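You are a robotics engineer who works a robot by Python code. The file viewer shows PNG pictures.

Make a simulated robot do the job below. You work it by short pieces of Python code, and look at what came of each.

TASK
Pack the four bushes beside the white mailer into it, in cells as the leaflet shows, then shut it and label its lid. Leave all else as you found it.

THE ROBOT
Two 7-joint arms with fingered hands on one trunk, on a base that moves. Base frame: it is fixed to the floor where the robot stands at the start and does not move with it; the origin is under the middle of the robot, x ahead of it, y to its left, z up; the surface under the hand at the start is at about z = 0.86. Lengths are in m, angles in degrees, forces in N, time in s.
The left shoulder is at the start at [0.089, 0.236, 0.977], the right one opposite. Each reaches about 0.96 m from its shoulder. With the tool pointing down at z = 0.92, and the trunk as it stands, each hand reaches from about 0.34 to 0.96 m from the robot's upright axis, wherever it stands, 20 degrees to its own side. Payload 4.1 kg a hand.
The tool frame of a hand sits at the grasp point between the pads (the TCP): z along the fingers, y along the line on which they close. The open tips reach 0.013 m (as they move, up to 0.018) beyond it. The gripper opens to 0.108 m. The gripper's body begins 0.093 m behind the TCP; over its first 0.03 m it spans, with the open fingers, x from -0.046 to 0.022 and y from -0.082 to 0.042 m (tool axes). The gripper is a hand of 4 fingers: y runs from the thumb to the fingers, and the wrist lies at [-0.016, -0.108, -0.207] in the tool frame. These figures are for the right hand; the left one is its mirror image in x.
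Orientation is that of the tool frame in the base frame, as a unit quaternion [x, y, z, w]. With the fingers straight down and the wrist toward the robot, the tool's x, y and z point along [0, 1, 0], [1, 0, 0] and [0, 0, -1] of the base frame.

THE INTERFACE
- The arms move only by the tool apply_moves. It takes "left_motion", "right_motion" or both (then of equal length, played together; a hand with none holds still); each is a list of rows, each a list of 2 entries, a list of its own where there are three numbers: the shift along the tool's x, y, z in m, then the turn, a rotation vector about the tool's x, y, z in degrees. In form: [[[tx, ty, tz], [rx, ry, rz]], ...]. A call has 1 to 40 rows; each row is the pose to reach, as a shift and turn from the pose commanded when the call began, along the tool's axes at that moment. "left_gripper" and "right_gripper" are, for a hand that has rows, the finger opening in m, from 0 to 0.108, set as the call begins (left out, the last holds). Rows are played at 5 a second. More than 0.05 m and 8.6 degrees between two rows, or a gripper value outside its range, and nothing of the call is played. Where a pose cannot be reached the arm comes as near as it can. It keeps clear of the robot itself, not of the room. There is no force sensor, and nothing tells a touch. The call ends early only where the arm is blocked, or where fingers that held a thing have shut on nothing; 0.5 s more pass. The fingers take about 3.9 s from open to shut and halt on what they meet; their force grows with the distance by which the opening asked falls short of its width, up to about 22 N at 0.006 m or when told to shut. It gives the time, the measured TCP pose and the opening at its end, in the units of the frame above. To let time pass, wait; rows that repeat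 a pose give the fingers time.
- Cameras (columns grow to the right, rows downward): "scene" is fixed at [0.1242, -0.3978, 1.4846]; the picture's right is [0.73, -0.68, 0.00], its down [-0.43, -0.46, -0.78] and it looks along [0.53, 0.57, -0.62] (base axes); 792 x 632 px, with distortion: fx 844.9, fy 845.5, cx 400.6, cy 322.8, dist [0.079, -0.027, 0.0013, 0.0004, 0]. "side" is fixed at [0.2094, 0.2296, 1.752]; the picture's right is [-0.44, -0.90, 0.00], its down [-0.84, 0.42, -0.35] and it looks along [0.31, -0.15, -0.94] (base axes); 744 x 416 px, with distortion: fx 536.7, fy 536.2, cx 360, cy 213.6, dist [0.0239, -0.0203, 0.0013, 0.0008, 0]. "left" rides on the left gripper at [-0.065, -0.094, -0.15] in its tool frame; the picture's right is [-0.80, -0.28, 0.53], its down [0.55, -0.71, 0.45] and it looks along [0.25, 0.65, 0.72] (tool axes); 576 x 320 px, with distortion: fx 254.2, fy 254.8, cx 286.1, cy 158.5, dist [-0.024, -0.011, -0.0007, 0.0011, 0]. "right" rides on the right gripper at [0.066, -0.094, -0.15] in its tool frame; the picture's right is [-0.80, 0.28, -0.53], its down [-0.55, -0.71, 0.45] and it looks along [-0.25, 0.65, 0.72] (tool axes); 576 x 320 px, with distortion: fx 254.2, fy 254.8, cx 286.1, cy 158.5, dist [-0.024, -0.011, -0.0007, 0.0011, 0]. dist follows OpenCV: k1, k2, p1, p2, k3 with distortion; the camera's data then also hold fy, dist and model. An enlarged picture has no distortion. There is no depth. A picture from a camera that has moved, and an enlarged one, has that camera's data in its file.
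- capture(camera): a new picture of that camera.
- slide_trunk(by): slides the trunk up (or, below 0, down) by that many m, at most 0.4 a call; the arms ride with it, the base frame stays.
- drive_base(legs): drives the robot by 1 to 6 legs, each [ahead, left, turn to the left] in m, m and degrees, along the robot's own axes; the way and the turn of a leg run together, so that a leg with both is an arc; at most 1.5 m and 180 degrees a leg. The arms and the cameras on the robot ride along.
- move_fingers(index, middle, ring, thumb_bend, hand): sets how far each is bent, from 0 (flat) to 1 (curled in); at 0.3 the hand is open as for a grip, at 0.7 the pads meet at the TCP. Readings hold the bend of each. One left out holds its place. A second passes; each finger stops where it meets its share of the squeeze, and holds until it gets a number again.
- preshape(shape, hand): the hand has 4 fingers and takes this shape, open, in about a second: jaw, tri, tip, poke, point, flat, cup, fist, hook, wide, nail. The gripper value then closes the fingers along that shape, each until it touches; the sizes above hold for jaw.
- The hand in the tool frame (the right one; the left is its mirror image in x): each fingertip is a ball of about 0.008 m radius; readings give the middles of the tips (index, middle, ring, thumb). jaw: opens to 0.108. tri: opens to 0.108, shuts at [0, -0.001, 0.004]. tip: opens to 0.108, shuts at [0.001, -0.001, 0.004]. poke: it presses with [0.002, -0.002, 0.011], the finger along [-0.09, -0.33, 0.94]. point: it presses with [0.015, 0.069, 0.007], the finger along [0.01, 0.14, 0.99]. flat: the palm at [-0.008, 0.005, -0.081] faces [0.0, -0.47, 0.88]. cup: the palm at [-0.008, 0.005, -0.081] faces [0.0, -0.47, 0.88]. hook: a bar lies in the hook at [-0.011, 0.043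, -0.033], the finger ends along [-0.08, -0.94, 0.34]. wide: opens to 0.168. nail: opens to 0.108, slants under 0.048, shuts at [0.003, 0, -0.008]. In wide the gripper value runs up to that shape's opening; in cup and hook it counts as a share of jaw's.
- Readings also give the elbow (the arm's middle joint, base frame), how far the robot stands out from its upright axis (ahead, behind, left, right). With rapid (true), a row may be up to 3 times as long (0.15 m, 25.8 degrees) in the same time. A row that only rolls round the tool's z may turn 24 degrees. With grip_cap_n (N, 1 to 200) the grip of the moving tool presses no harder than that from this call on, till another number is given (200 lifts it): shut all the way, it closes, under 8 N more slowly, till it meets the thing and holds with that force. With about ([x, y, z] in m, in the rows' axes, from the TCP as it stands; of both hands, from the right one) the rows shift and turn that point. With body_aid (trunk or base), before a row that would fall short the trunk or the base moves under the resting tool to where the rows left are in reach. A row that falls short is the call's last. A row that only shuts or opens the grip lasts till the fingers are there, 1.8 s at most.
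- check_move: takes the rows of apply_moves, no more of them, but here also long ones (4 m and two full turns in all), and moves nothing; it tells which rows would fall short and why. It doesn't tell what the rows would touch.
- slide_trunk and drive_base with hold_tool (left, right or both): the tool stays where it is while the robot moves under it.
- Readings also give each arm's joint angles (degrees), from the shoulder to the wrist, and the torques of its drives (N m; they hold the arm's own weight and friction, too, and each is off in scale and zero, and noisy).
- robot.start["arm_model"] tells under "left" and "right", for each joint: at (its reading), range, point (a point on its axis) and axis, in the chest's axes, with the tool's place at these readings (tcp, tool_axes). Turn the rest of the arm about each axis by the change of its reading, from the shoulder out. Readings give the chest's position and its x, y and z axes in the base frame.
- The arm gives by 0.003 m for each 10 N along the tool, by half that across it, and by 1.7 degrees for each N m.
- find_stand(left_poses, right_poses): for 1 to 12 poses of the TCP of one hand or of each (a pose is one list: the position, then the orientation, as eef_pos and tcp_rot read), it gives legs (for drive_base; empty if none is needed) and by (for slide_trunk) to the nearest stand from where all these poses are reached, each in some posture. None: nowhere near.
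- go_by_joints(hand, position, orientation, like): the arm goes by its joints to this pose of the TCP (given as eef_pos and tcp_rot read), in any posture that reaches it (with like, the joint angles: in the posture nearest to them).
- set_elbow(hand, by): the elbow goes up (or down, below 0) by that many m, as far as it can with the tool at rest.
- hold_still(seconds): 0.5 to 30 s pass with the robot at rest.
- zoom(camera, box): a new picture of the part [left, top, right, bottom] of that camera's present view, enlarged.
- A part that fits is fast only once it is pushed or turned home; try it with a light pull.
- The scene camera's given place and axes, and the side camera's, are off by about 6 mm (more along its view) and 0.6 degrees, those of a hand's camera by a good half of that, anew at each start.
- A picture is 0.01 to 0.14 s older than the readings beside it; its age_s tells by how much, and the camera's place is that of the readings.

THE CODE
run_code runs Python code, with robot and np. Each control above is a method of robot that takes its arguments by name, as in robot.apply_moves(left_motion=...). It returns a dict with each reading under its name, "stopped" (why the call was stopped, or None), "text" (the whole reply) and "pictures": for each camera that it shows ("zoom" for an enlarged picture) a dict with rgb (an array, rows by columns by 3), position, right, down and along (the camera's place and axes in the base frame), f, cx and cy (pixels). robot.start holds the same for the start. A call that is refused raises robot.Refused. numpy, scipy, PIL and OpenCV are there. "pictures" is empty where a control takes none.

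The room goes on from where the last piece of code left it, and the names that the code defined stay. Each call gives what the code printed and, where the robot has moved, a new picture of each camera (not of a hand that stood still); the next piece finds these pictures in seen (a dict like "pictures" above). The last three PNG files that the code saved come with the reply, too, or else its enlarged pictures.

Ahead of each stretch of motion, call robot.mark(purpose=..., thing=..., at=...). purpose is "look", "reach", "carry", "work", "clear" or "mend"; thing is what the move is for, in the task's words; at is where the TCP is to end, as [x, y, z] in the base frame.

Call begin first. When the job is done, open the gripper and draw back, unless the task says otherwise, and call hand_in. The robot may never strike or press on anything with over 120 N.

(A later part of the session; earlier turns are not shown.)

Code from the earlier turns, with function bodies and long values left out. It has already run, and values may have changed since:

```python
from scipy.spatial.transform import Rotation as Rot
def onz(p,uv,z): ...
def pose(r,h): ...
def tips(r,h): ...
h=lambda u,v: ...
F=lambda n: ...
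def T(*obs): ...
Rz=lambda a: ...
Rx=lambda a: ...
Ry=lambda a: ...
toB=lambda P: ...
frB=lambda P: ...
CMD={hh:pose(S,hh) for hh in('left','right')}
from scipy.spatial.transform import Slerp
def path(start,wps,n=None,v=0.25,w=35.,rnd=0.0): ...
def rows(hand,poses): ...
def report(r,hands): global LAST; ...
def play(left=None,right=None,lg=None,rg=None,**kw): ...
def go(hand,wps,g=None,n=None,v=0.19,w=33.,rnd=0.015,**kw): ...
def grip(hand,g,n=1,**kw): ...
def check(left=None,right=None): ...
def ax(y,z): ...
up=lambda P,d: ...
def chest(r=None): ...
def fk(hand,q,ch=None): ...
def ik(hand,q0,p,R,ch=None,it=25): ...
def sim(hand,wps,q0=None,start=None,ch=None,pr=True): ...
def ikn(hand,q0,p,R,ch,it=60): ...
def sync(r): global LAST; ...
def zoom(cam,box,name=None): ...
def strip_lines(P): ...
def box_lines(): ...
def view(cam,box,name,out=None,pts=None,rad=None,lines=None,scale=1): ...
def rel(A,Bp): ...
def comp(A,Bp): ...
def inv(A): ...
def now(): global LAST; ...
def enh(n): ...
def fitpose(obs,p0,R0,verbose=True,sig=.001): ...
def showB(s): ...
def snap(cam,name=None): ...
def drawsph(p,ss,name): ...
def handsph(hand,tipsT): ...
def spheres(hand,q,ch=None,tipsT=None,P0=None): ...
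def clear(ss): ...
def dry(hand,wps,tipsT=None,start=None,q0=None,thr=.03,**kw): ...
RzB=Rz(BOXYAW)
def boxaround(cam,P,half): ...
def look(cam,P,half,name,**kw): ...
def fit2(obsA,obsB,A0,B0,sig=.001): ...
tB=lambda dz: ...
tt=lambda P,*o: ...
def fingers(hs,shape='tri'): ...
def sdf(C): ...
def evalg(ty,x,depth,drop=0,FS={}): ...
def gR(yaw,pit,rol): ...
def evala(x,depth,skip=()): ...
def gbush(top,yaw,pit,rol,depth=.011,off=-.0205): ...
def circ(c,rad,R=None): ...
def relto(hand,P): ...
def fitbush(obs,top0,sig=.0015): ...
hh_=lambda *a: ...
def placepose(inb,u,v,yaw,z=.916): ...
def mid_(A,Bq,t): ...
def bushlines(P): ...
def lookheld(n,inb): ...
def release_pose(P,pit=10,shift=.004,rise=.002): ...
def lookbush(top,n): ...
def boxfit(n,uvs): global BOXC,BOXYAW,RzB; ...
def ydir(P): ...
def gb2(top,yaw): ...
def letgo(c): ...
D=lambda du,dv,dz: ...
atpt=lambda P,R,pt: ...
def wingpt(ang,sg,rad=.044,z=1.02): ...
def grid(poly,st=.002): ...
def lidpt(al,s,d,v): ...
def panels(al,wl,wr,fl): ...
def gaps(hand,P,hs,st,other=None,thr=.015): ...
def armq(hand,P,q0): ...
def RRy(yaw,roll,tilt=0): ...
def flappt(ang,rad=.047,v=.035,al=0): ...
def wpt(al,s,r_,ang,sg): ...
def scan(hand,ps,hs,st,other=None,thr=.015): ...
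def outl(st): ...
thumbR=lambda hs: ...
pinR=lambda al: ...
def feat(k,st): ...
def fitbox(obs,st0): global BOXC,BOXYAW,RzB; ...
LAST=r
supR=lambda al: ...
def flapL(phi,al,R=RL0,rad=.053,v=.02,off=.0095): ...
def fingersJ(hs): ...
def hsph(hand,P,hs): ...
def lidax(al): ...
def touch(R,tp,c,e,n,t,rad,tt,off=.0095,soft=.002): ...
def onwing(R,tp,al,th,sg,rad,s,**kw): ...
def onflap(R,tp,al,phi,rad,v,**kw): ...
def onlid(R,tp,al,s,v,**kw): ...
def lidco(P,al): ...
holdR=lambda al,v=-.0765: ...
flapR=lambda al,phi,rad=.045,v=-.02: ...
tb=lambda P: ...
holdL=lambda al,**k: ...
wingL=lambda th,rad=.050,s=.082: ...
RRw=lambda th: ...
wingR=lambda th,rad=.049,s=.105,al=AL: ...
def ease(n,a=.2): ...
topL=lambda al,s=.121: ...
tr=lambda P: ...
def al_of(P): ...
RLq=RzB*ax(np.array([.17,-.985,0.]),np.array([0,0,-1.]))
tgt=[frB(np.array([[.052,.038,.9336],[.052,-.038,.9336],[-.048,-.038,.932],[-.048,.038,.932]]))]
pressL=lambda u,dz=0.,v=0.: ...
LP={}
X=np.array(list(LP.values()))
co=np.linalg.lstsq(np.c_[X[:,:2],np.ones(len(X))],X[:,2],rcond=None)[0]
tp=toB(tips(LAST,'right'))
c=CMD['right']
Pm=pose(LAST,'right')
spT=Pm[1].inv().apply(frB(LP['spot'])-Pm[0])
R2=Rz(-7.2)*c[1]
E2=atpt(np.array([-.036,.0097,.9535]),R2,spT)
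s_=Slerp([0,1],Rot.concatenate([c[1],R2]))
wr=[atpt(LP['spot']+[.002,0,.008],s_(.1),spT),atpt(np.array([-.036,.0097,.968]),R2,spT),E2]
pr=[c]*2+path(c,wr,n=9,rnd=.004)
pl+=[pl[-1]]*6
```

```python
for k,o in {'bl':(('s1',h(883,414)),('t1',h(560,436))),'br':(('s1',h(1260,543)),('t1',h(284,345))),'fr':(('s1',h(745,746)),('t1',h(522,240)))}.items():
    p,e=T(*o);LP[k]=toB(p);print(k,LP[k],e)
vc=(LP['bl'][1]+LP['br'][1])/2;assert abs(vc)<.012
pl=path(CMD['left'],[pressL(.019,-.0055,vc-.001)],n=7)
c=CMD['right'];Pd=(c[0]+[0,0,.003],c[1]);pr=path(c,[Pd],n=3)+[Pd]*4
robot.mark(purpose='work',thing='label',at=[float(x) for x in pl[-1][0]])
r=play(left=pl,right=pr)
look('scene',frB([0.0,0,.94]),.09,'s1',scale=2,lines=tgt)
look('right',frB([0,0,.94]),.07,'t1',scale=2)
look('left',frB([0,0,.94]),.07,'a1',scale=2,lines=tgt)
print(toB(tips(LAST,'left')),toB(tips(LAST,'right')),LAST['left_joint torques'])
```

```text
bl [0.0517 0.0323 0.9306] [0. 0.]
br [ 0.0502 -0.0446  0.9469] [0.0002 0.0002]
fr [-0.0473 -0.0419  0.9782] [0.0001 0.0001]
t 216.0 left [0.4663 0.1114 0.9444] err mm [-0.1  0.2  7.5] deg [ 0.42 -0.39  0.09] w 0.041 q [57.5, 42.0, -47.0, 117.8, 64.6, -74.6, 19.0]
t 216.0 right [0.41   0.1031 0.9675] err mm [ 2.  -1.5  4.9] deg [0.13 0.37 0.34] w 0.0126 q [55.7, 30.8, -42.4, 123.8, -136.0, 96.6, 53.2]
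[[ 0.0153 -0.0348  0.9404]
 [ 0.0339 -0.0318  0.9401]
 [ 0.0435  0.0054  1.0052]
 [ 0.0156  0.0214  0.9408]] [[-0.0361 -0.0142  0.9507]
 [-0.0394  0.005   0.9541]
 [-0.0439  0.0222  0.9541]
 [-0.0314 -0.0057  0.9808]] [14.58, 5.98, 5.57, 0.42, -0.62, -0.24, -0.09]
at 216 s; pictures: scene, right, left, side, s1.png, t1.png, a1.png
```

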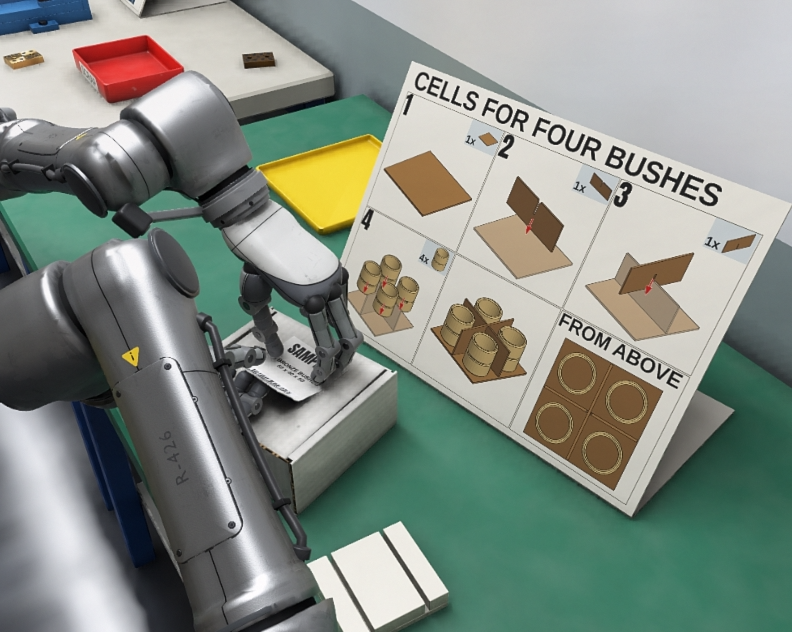

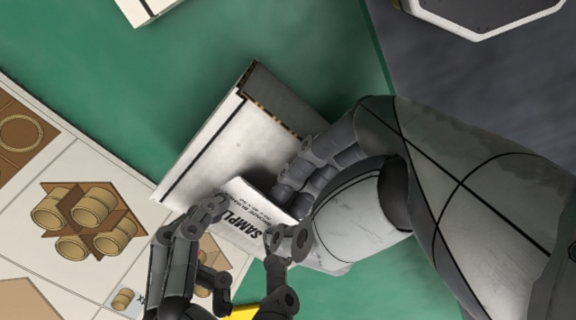

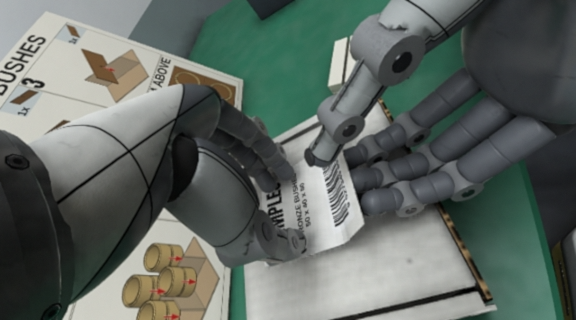

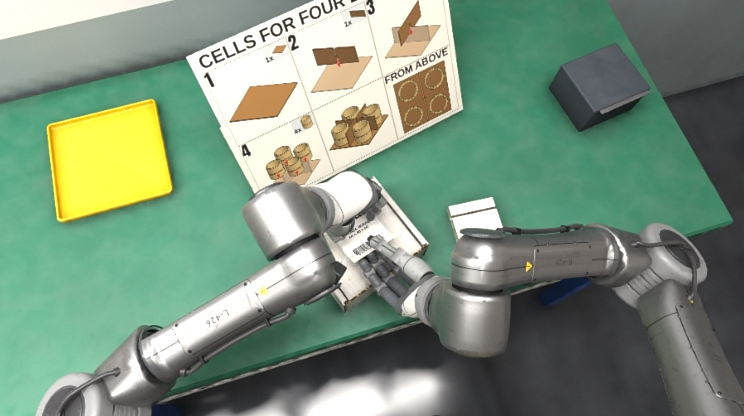

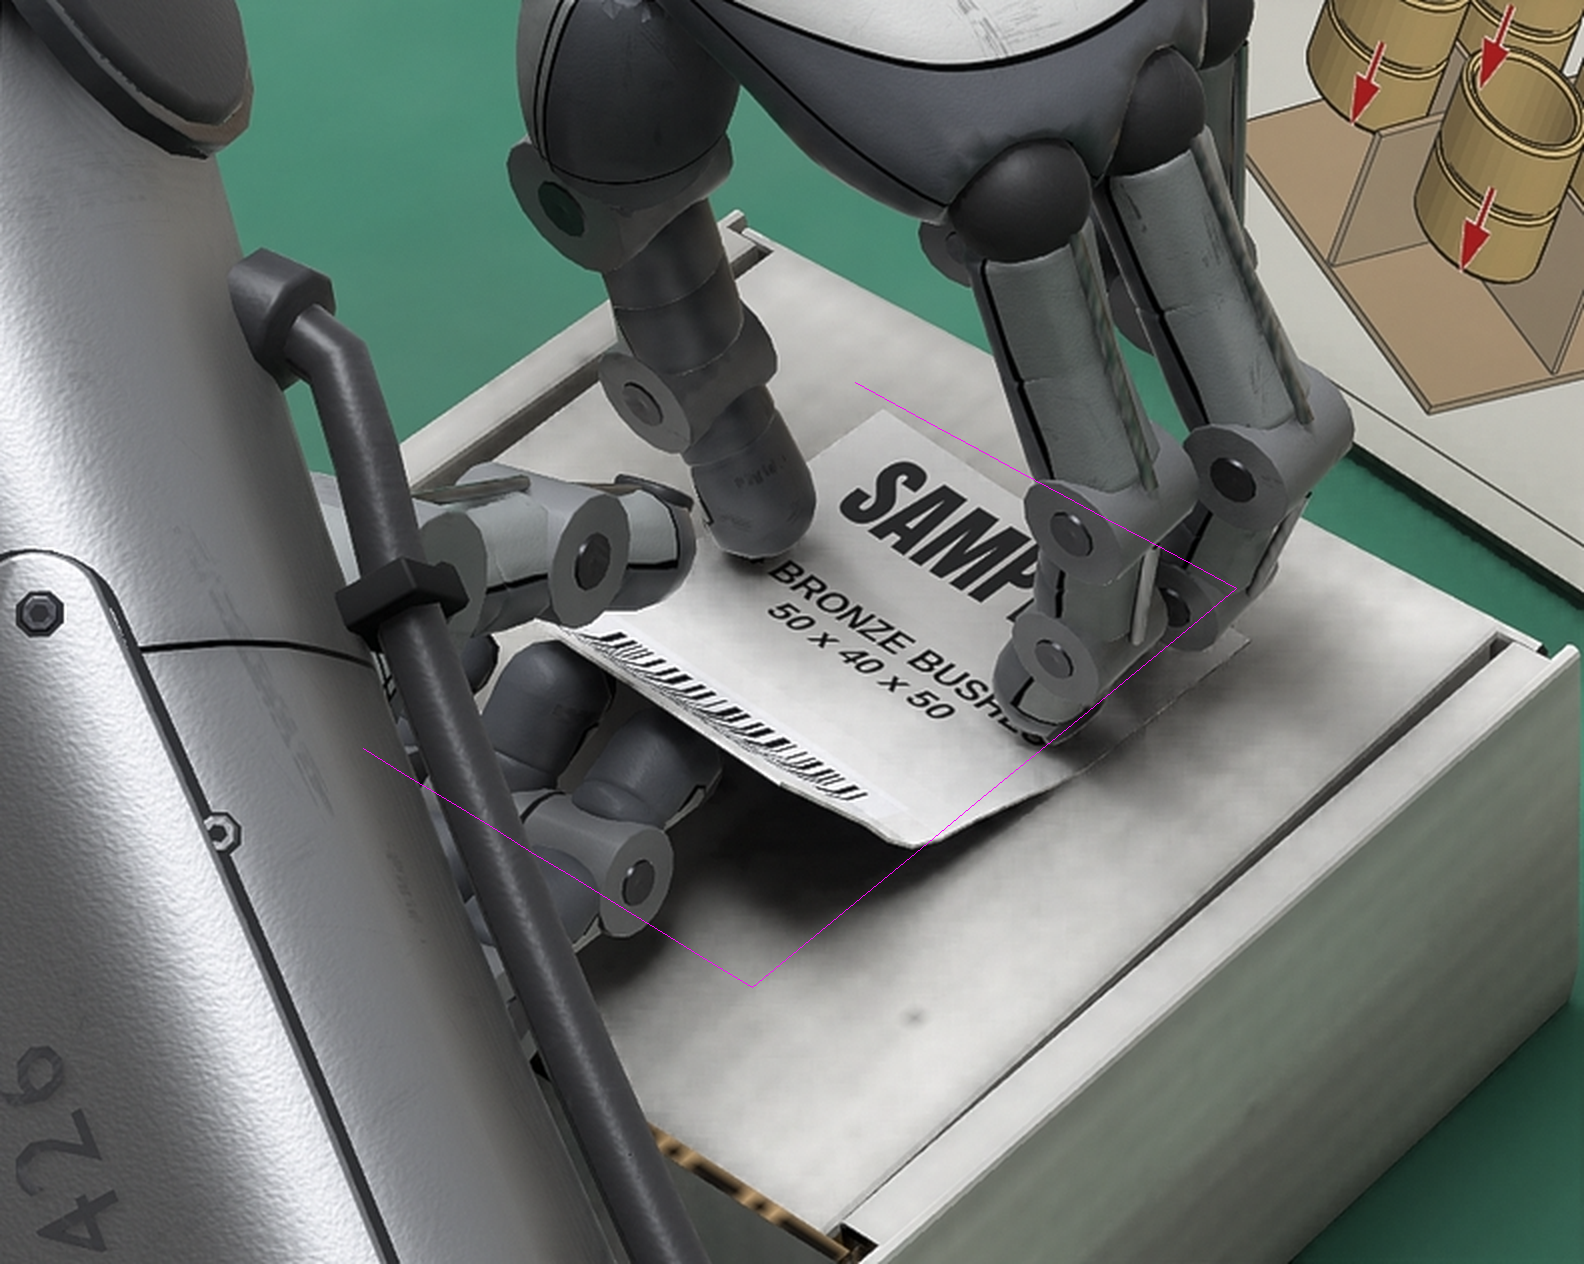

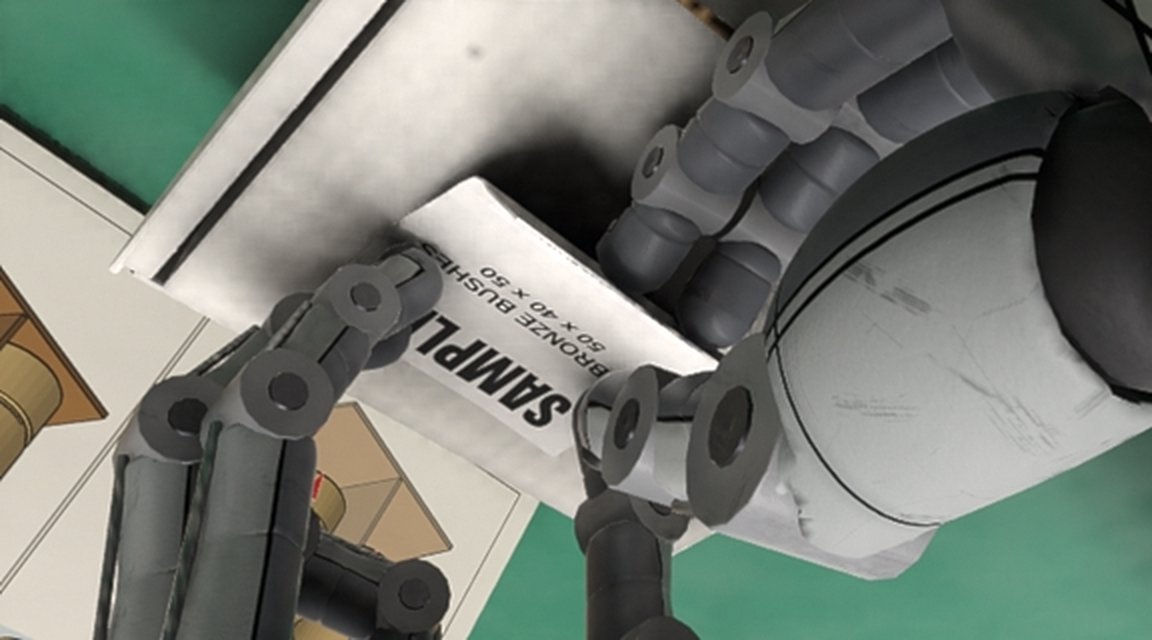

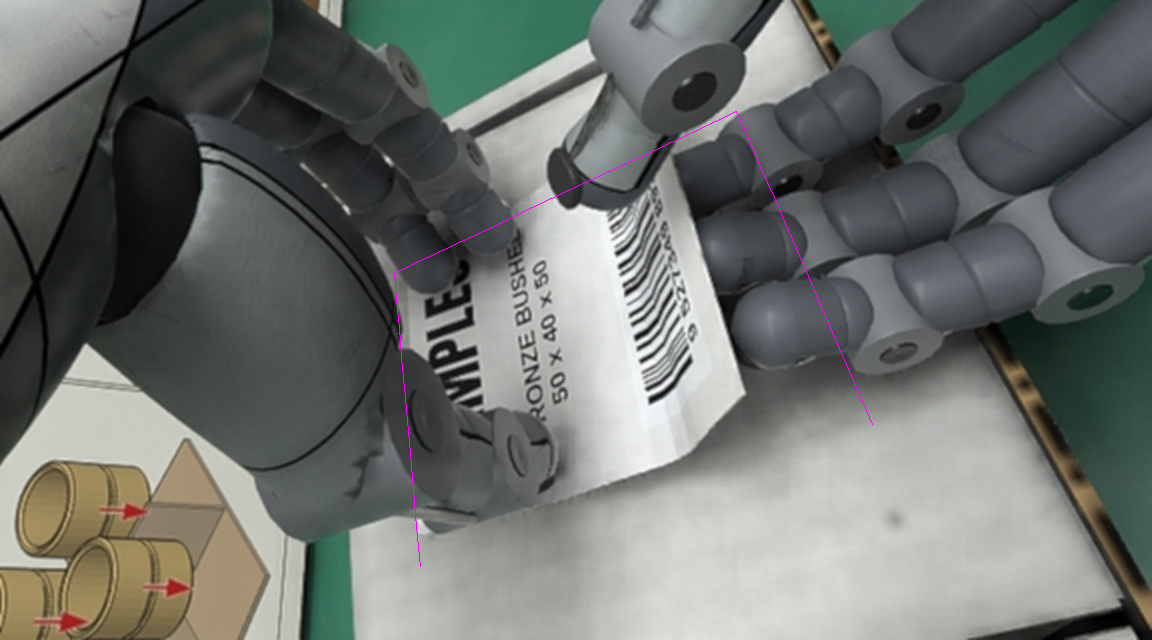

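```python
c=CMD['right'];Rend=Rz(8)*c[1]
wr=[(c[0]+RzB.apply([-.032,-.004,.008]),c[1]),(c[0]+RzB.apply([-.055,-.05,.025]),c[1]),(np.array([.385,-.13,1.02]),Rend)]
dry('right',wr)
robot.mark(purpose='clear',thing='label',at=[float(x) for x in wr[-1][0]])
r=go('right',wr,v=.14,rnd=.012)
look('scene',frB([0.0,0,.94]),.09,'s1',scale=2)
look('left',frB([0,0,.94]),.07,'a1',scale=2)
print(toB(tips(LAST,'left')),LAST['left_joint torques'])
```

```text
right q [  36.   66.  -18.  121. -103.   76.   17.] ikerr 0.0002 elbow [ 0.   -0.41  1.05] {'wallF': (0.0045, 'sph', 20, 'row', 0)}
t 219.9 right [ 0.3861 -0.1304  1.0204] err mm [ 1.1 -0.4  0.4] deg [ 0.12 -0.09  0.13] w 0.0134 q [35.3, 65.8, -16.6, 121.2, -103.5, 76.5, 16.3]
[[ 0.0155 -0.0355  0.9409]
 [ 0.0341 -0.0325  0.9406]
 [ 0.0435  0.0055  1.0053]
 [ 0.0164  0.0189  0.9421]] [14.67, 6.13, 6.27, 0.76, -0.59, -0.37, 0.11]
at 220 s; pictures: scene, right, side, s1.png, a1.png
```

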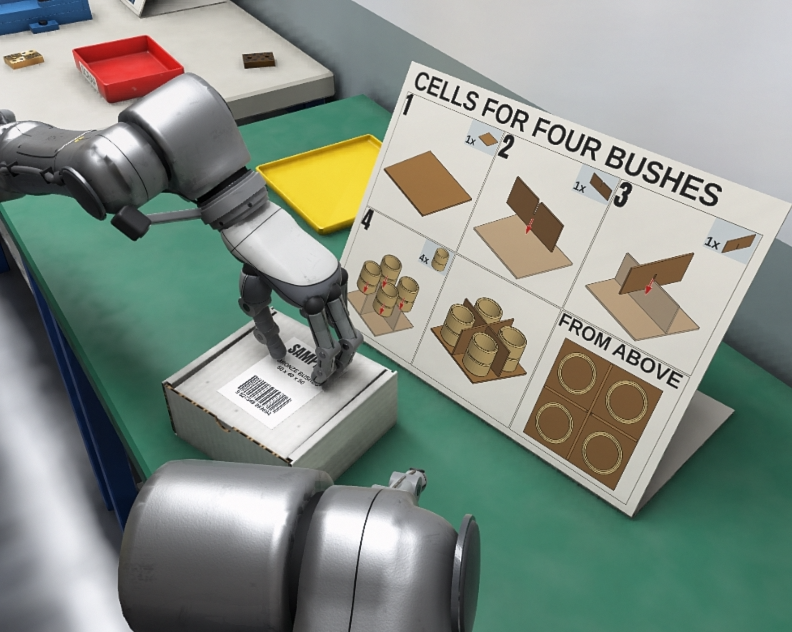

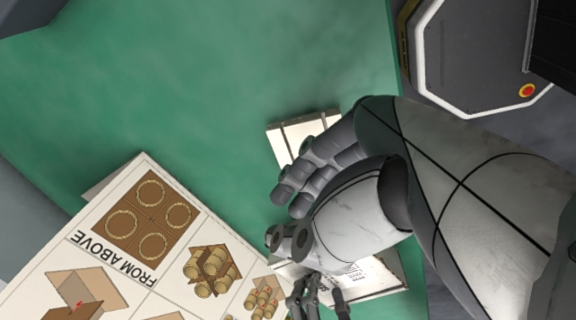

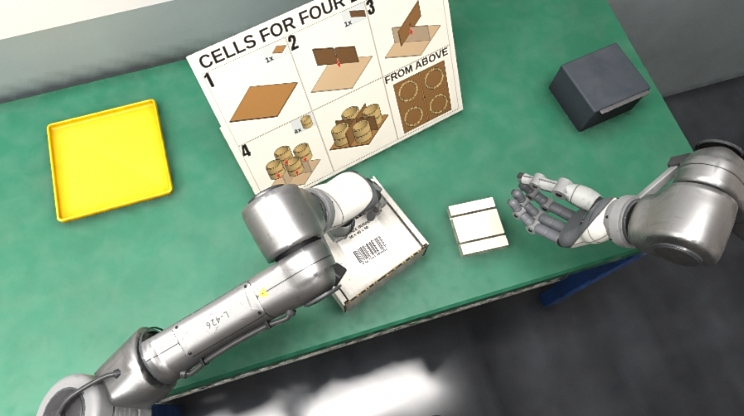

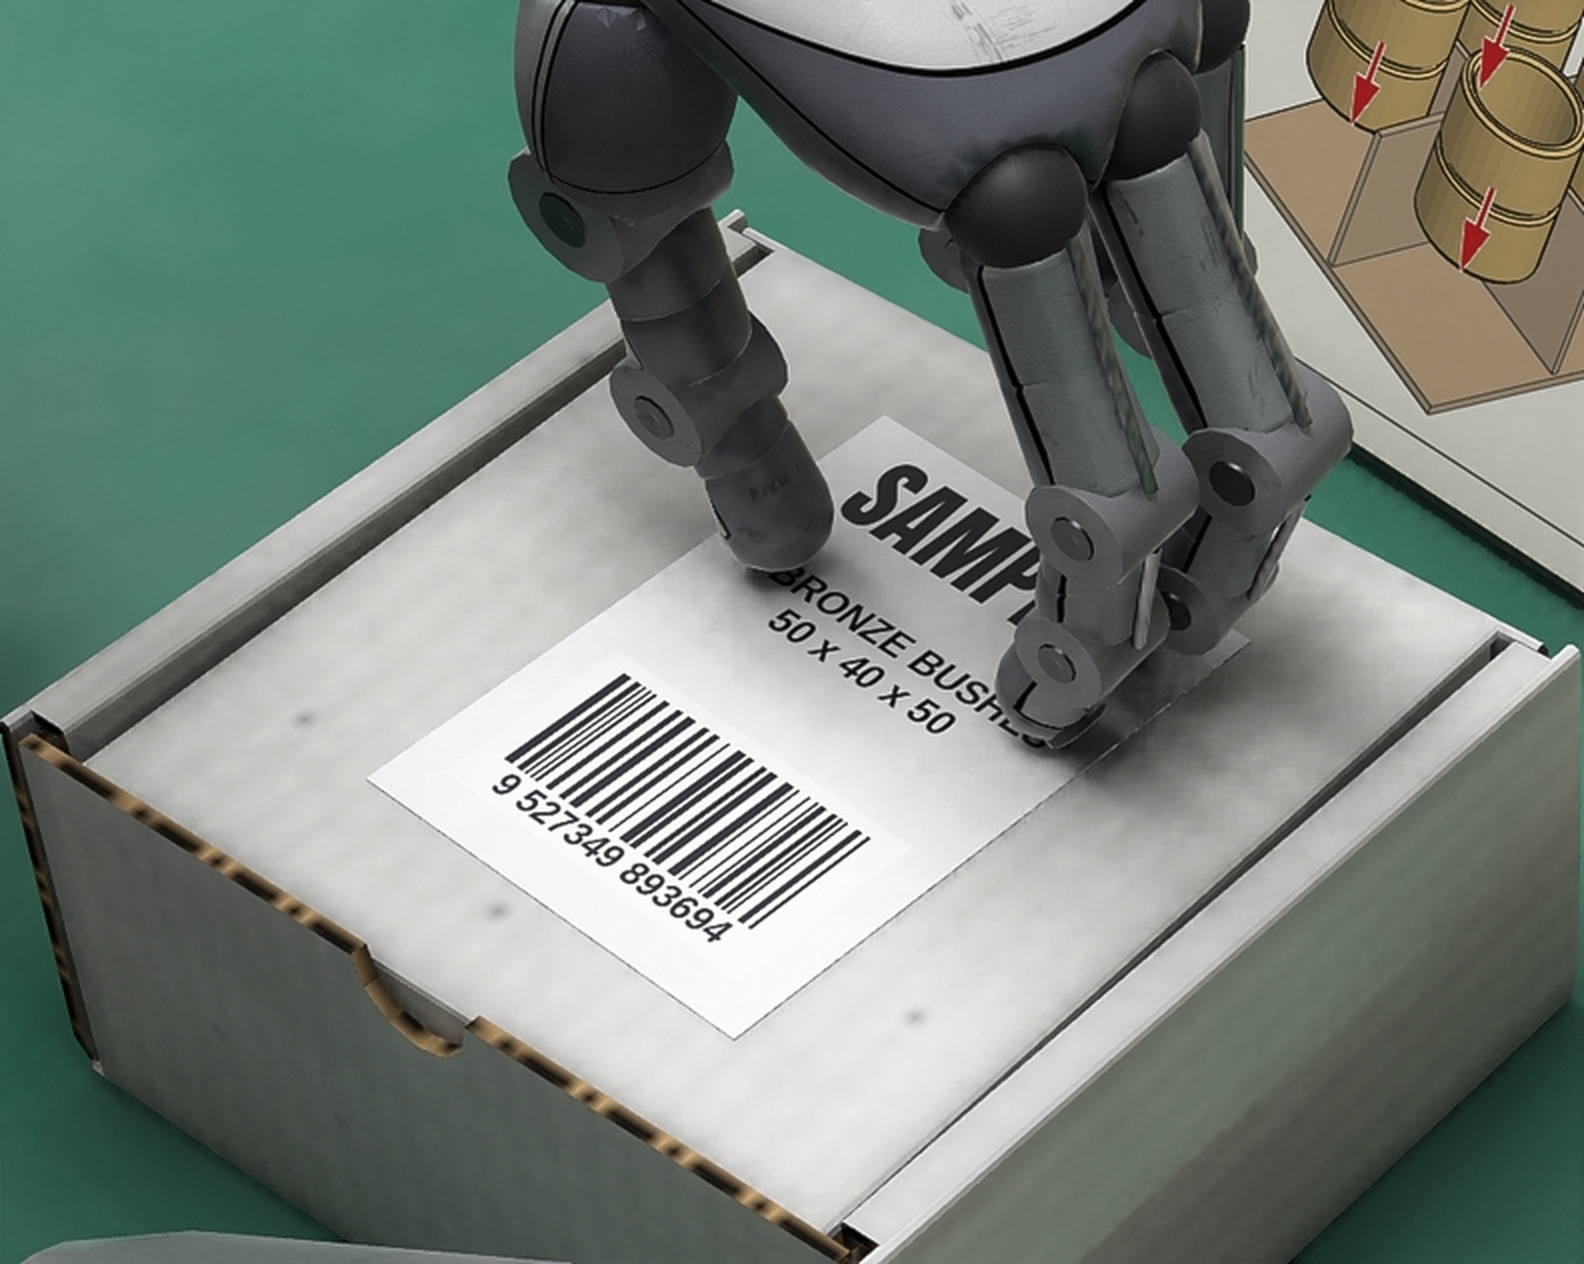

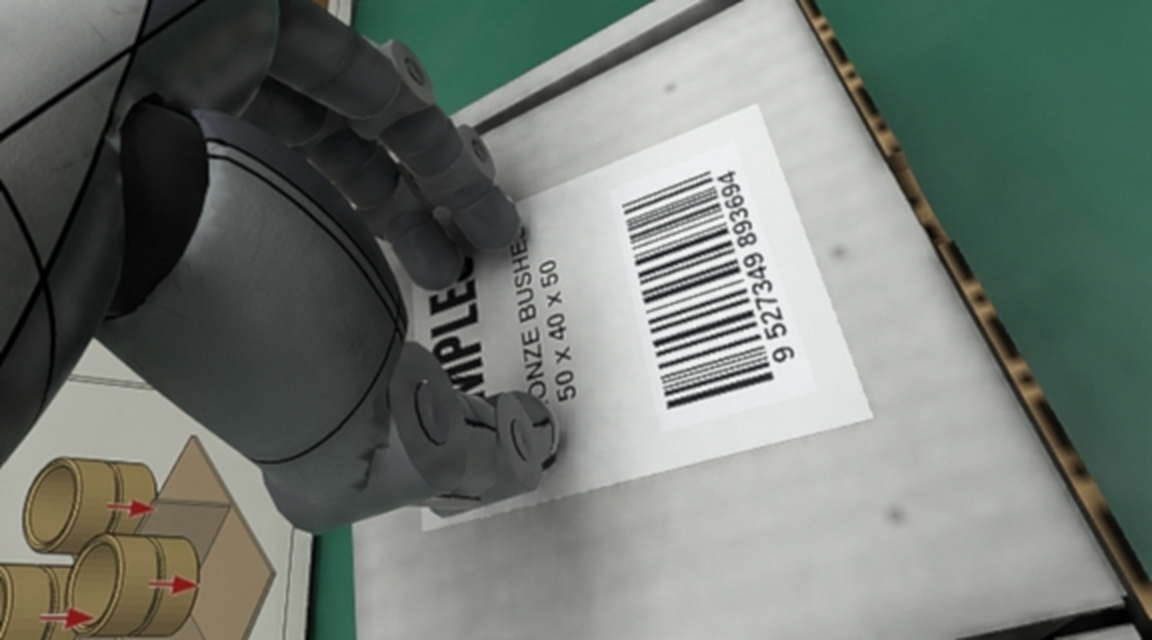

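```python
zl=lambda u:.9324+(u-.019)*.035
def labcorn(name,uvs):
    out=[]
    for uv in uvs:
        p=toB(onz(F(name),h(*uv),.932));out.append(toB(onz(F(name),h(*uv),zl(p[0]))))
    return np.array(out)
LC=labcorn('s1',[(885,415),(1250,641),(735,1040),(366,778)]);print(LC)
vcl=lambda u:np.interp(u,[LC[2:,0].mean(),LC[:2,0].mean()],[LC[2:,1].mean(),LC[:2,1].mean()])
wipeL=lambda u,dz=-.003,R=RLq,dv=0:(frB([u,vcl(u)+dv,zl(u)+.012+dz]),R)
ue=LC[:2,0].mean()-.005
pl=path(CMD['left'],[wipeL(.021),wipeL(ue)],n=5,rnd=.001)
robot.mark(purpose='work',thing='label',at=[float(x) for x in pl[-1][0]])
r=play(left=pl,right=[CMD['right']]*5,rg=.06)
look('scene',frB([0.0,0,.94]),.09,'s2',scale=2,lines=[frB(np.r_[LC,LC[:1]])])
print(toB(tips(LAST,'left')),LAST['left_joint torques'])
```

```text
[[ 0.0493  0.0293  0.9335]
 [ 0.0448 -0.0467  0.9333]
 [-0.0549 -0.0413  0.9298]
 [-0.0506  0.0351  0.9299]]
t 221.4 left [0.4886 0.1121 0.9459] err mm [-0.7 -1.7  3.7] deg [-0.05 -0.36 -0.14] w 0.0419 q [58.2, 42.0, -46.4, 114.1, 66.4, -73.2, 15.5]
t 221.4 right [ 0.3865 -0.1307  1.0201] err mm [ 1.5 -0.7  0.1] deg [ 0.12 -0.09  0.13] w 0.058 q [35.3, 65.8, -16.6, 121.3, -103.4, 76.5, 16.4]
[[ 0.0363 -0.0395  0.9425]
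 [ 0.0565 -0.0384  0.9405]
 [ 0.0658  0.0029  1.0065]
 [ 0.0384  0.0179  0.9422]] [17.87, 7.4, 9.02, 0.86, -1.38, -0.12, 0.08]
at 221 s; pictures: scene, right, left, side, s2.png
```

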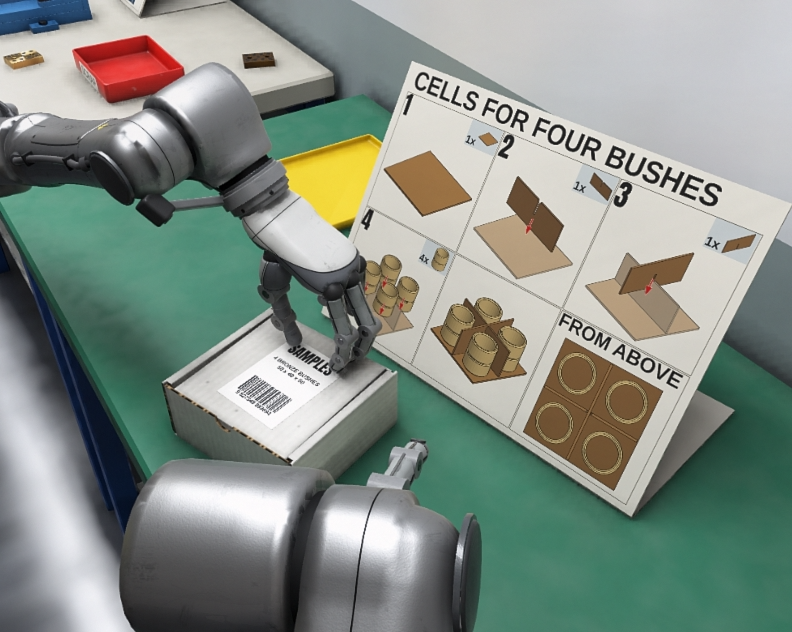

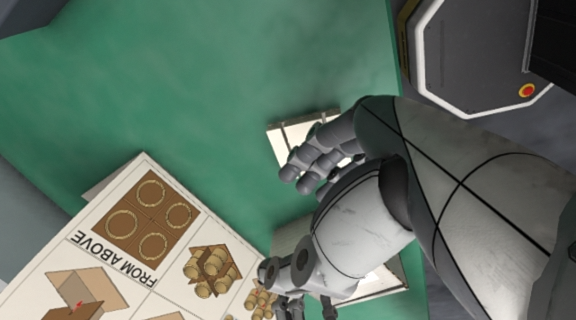

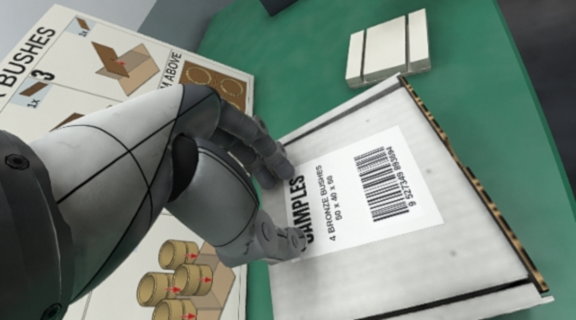

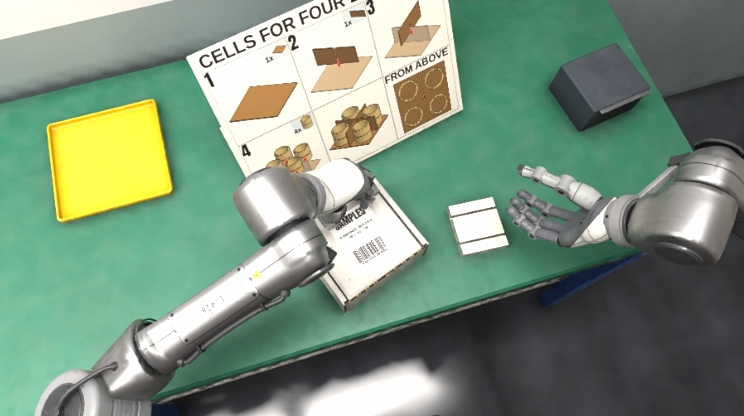

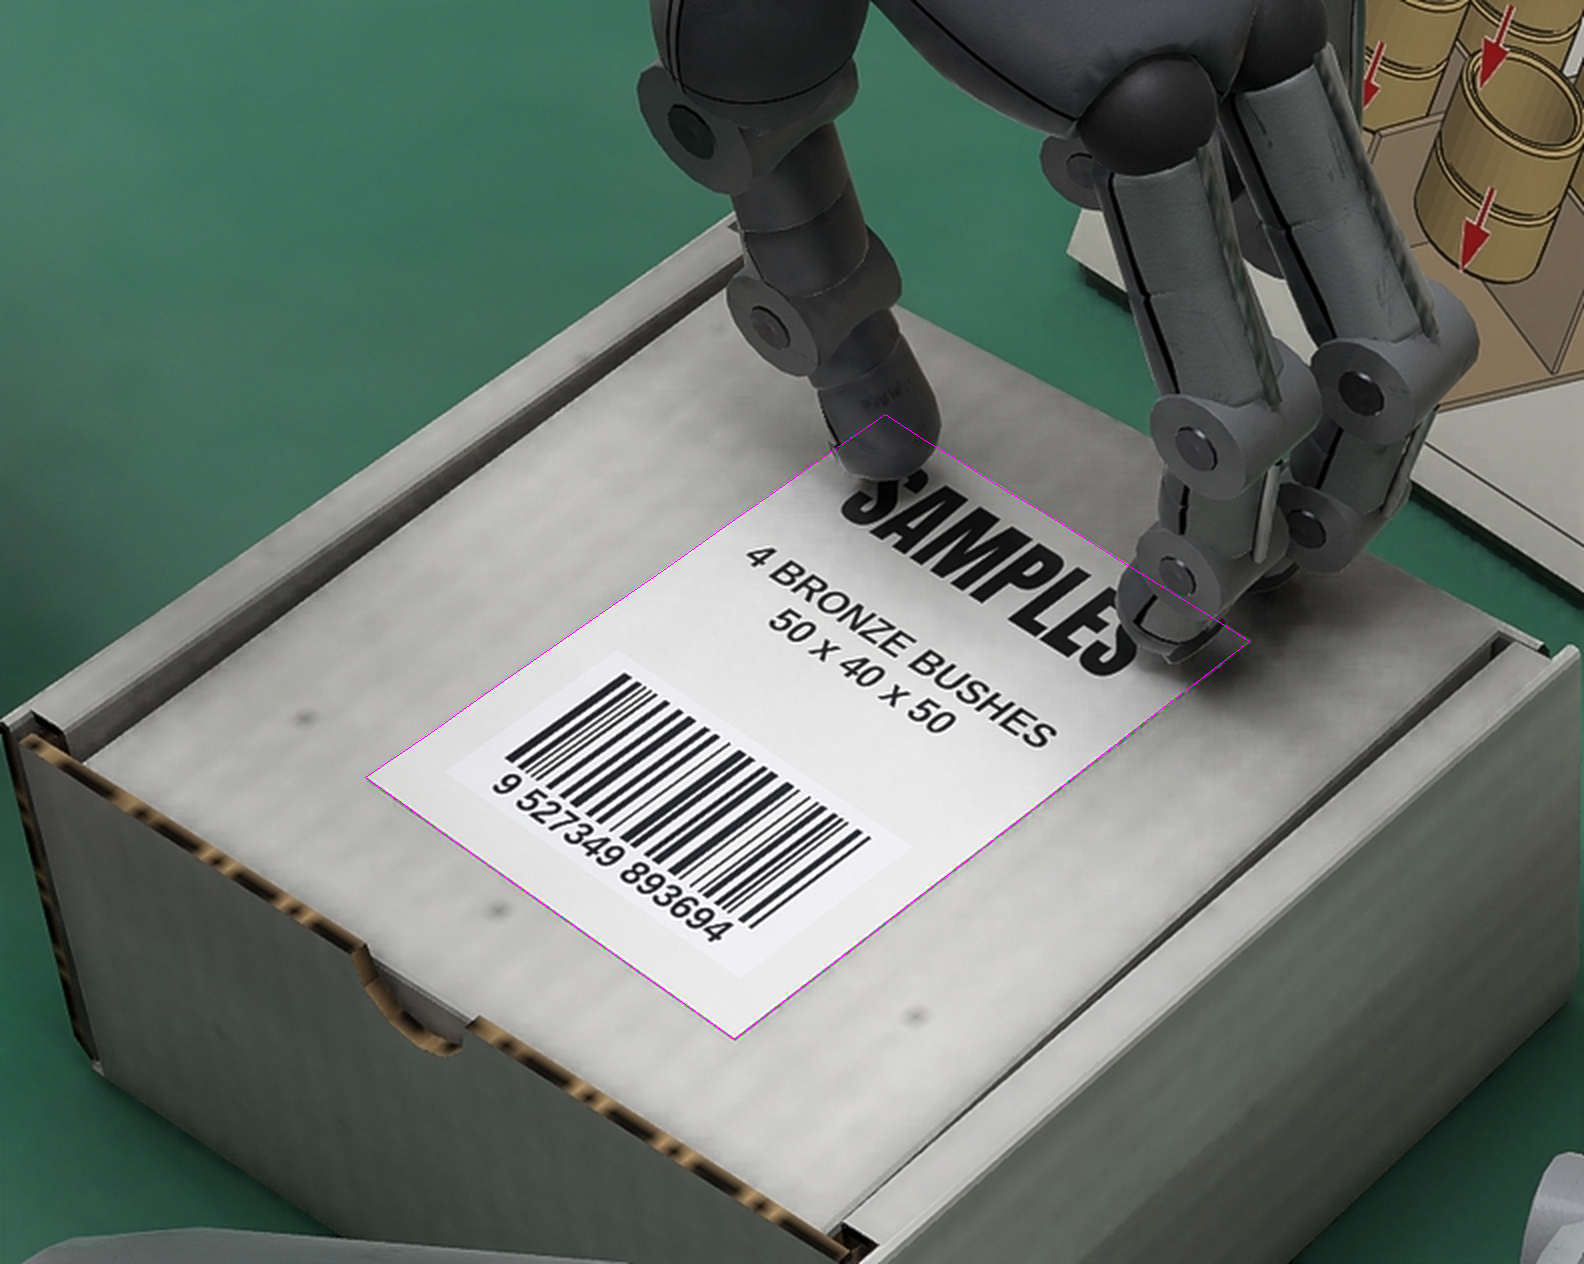

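```python
RLw=RzB*Rx(-1.2)*RzB.inv()*RLq
un=LC[2:,0].mean()+.011
pl=path(CMD['left'],[wipeL(ue-.003,-.0042,RLw),wipeL(un,-.0042,RLw)],n=11,rnd=.001)+[wipeL(un,-.0062,RLw)]
robot.mark(purpose='work',thing='label',at=[float(x) for x in pl[-1][0]])
r=play(left=pl)
look('scene',frB([0.0,0,.94]),.09,'s2',scale=2,lines=[frB(np.r_[LC,LC[:1]])])
print(toB(tips(LAST,'left')),LAST['left_joint torques'])
```

```text
t 224.2 left [0.4057 0.1054 0.9424] err mm [-0.2  0.8  6.3] deg [ 0.58 -0.37 -0.02] w 0.0418 q [54.9, 41.6, -48.3, 128.0, 59.4, -76.9, 27.5]
[[-0.0465 -0.0325  0.9393]
 [-0.0265 -0.0292  0.9385]
 [-0.0172  0.0105  1.0029]
 [-0.0445  0.0262  0.9388]] [13.25, 5.55, 4.39, 1.31, 0.13, -0.08, 0.24]
at 224 s; pictures: scene, left, side, s2.png
```

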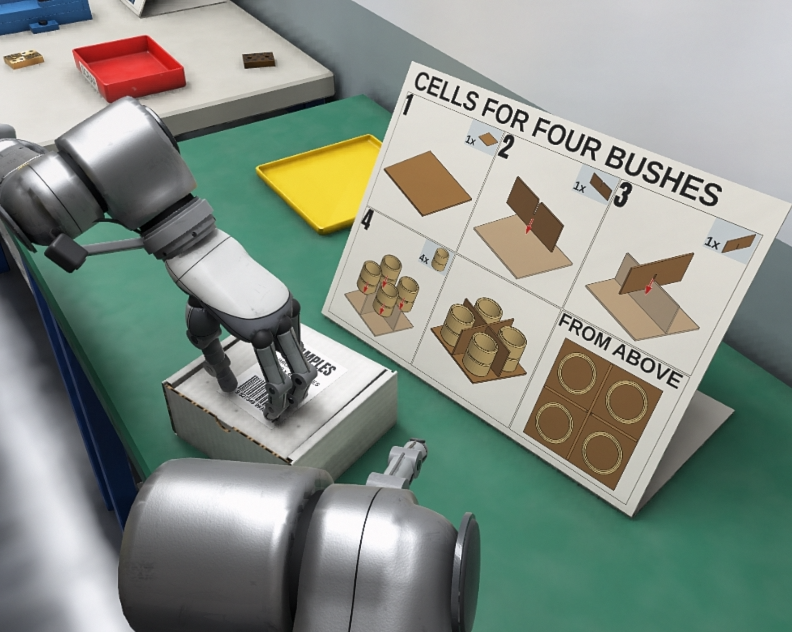

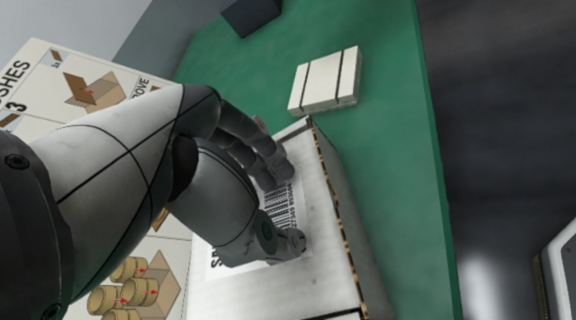

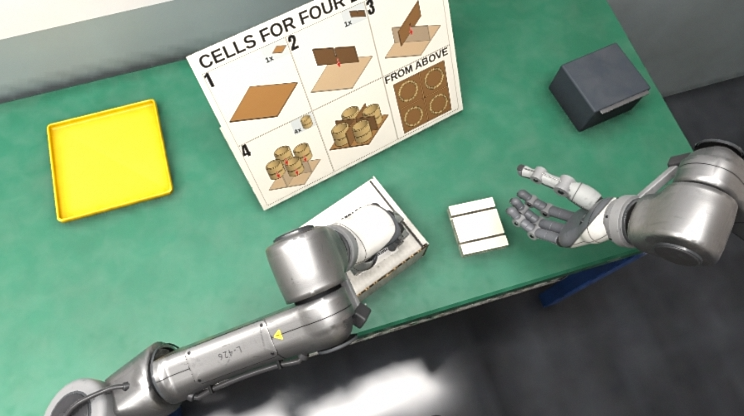

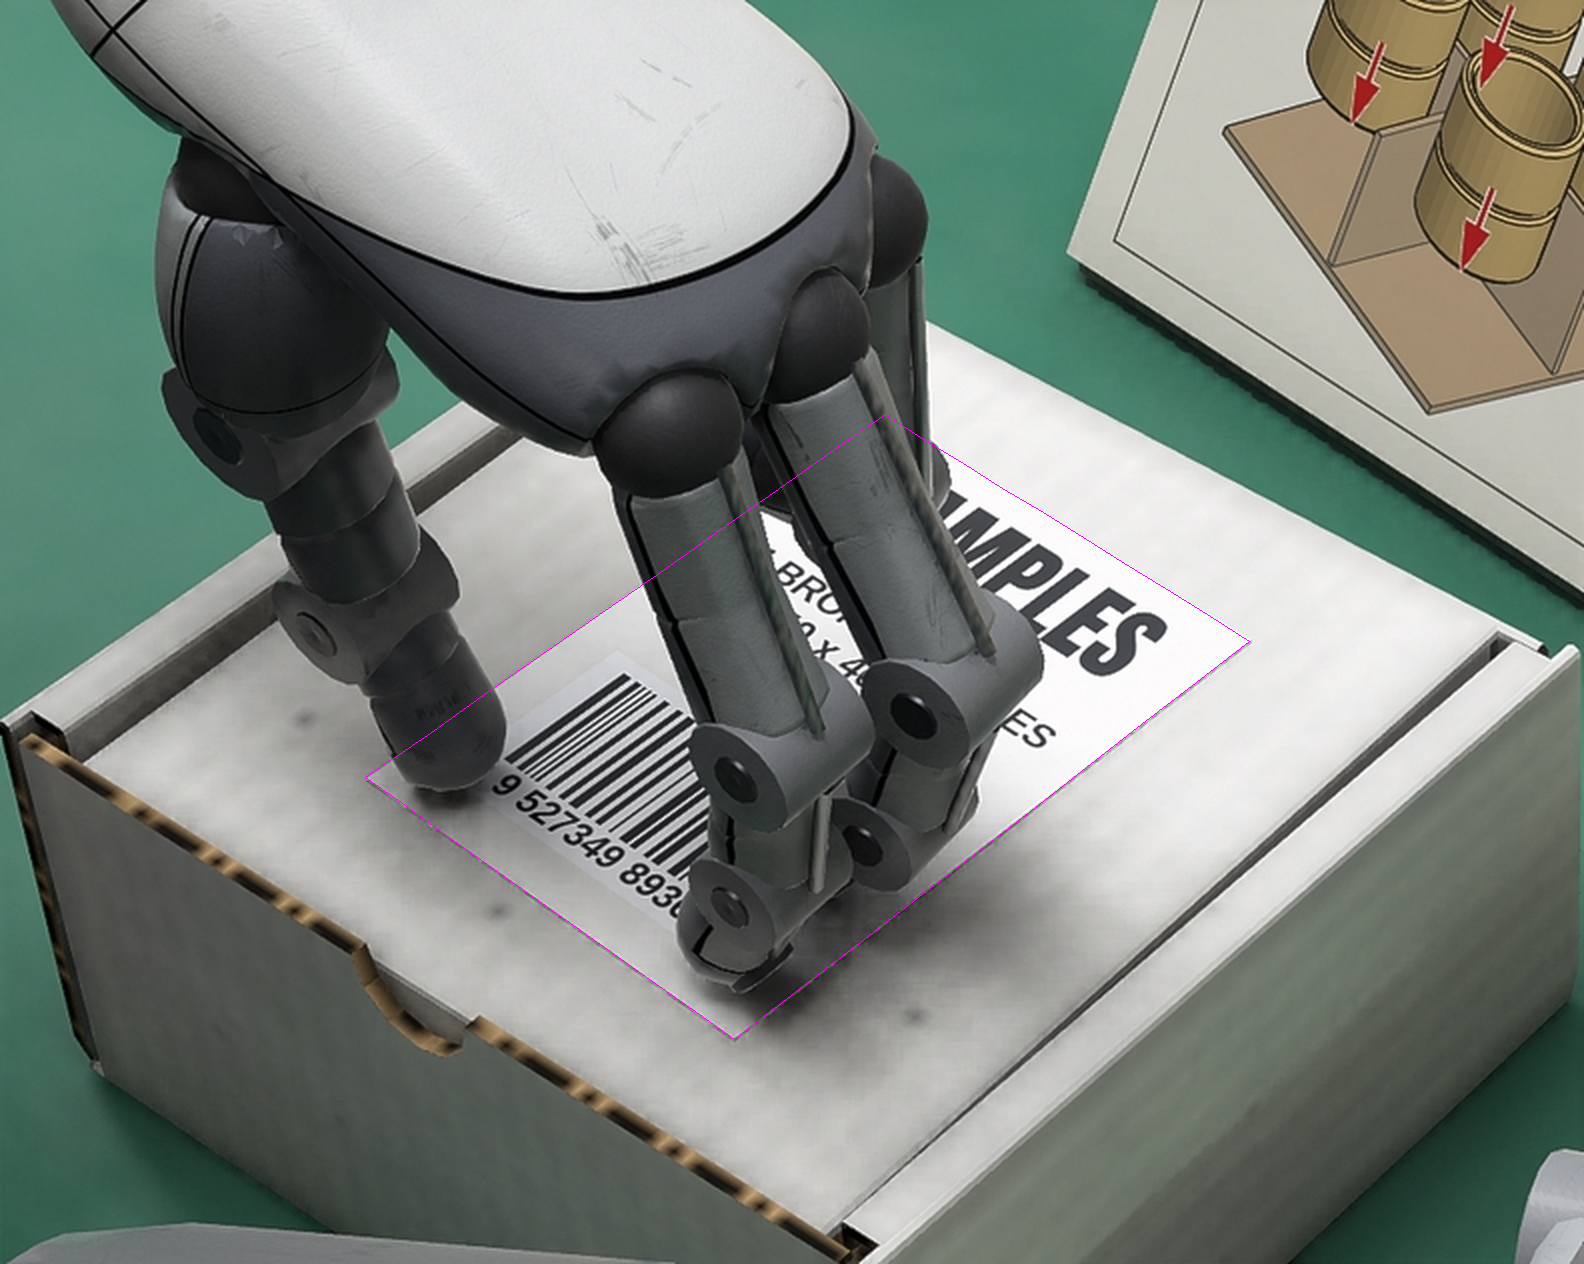

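```python
RLm=Rz(20)*RLw
a_=path(CMD['left'],[wipeL(un-.003,.005,RLw),wipeL(-.054,.004,RLm,.004),wipeL(-.054,-.0042,RLm,.004)],n=7,rnd=.002)
b_=path(a_[-1],[wipeL(.045,-.0048,RLm,.004)],n=12)
sim('left',[a_[-1],b_[-1]])
robot.mark(purpose='work',thing='label',at=[float(x) for x in b_[-1][0]])
r=play(left=a_+b_,lg=.013)
look('scene',frB([0.0,0,.94]),.09,'s2',scale=2,lines=[frB(np.r_[LC,LC[:1]])])
print(toB(tips(LAST,'left')),LAST['left_joint torques'])
```

```text
left [0.393 0.107 0.938] [ 53.  38. -51. 133.  44. -88.  50.] err 0.0001 elbow [0.33 0.51 1.  ] wrist [0.33 0.2  1.14]
left [0.492 0.118 0.941] [ 55.  40. -48. 118.  51. -79.  38.] err 0.0002 elbow [0.34 0.52 1.02] wrist [0.43 0.22 1.15]
t 228.5 left [0.492  0.1171 0.9433] err mm [ 0.4 -1.   2.8] deg [-0.14  0.16 -0.22] w 0.0134 q [55.7, 40.5, -47.5, 118.5, 51.0, -79.1, 38.1]
[[ 0.0427 -0.0193  0.9409]
 [ 0.0599 -0.0102  0.9406]
 [ 0.0644  0.0157  1.0062]
 [ 0.0405  0.0009  0.9422]] [16.16, 6.84, 8.12, 1.63, -1.12, -0.23, 0.02]
at 228 s; pictures: scene, left, side, s2.png
```

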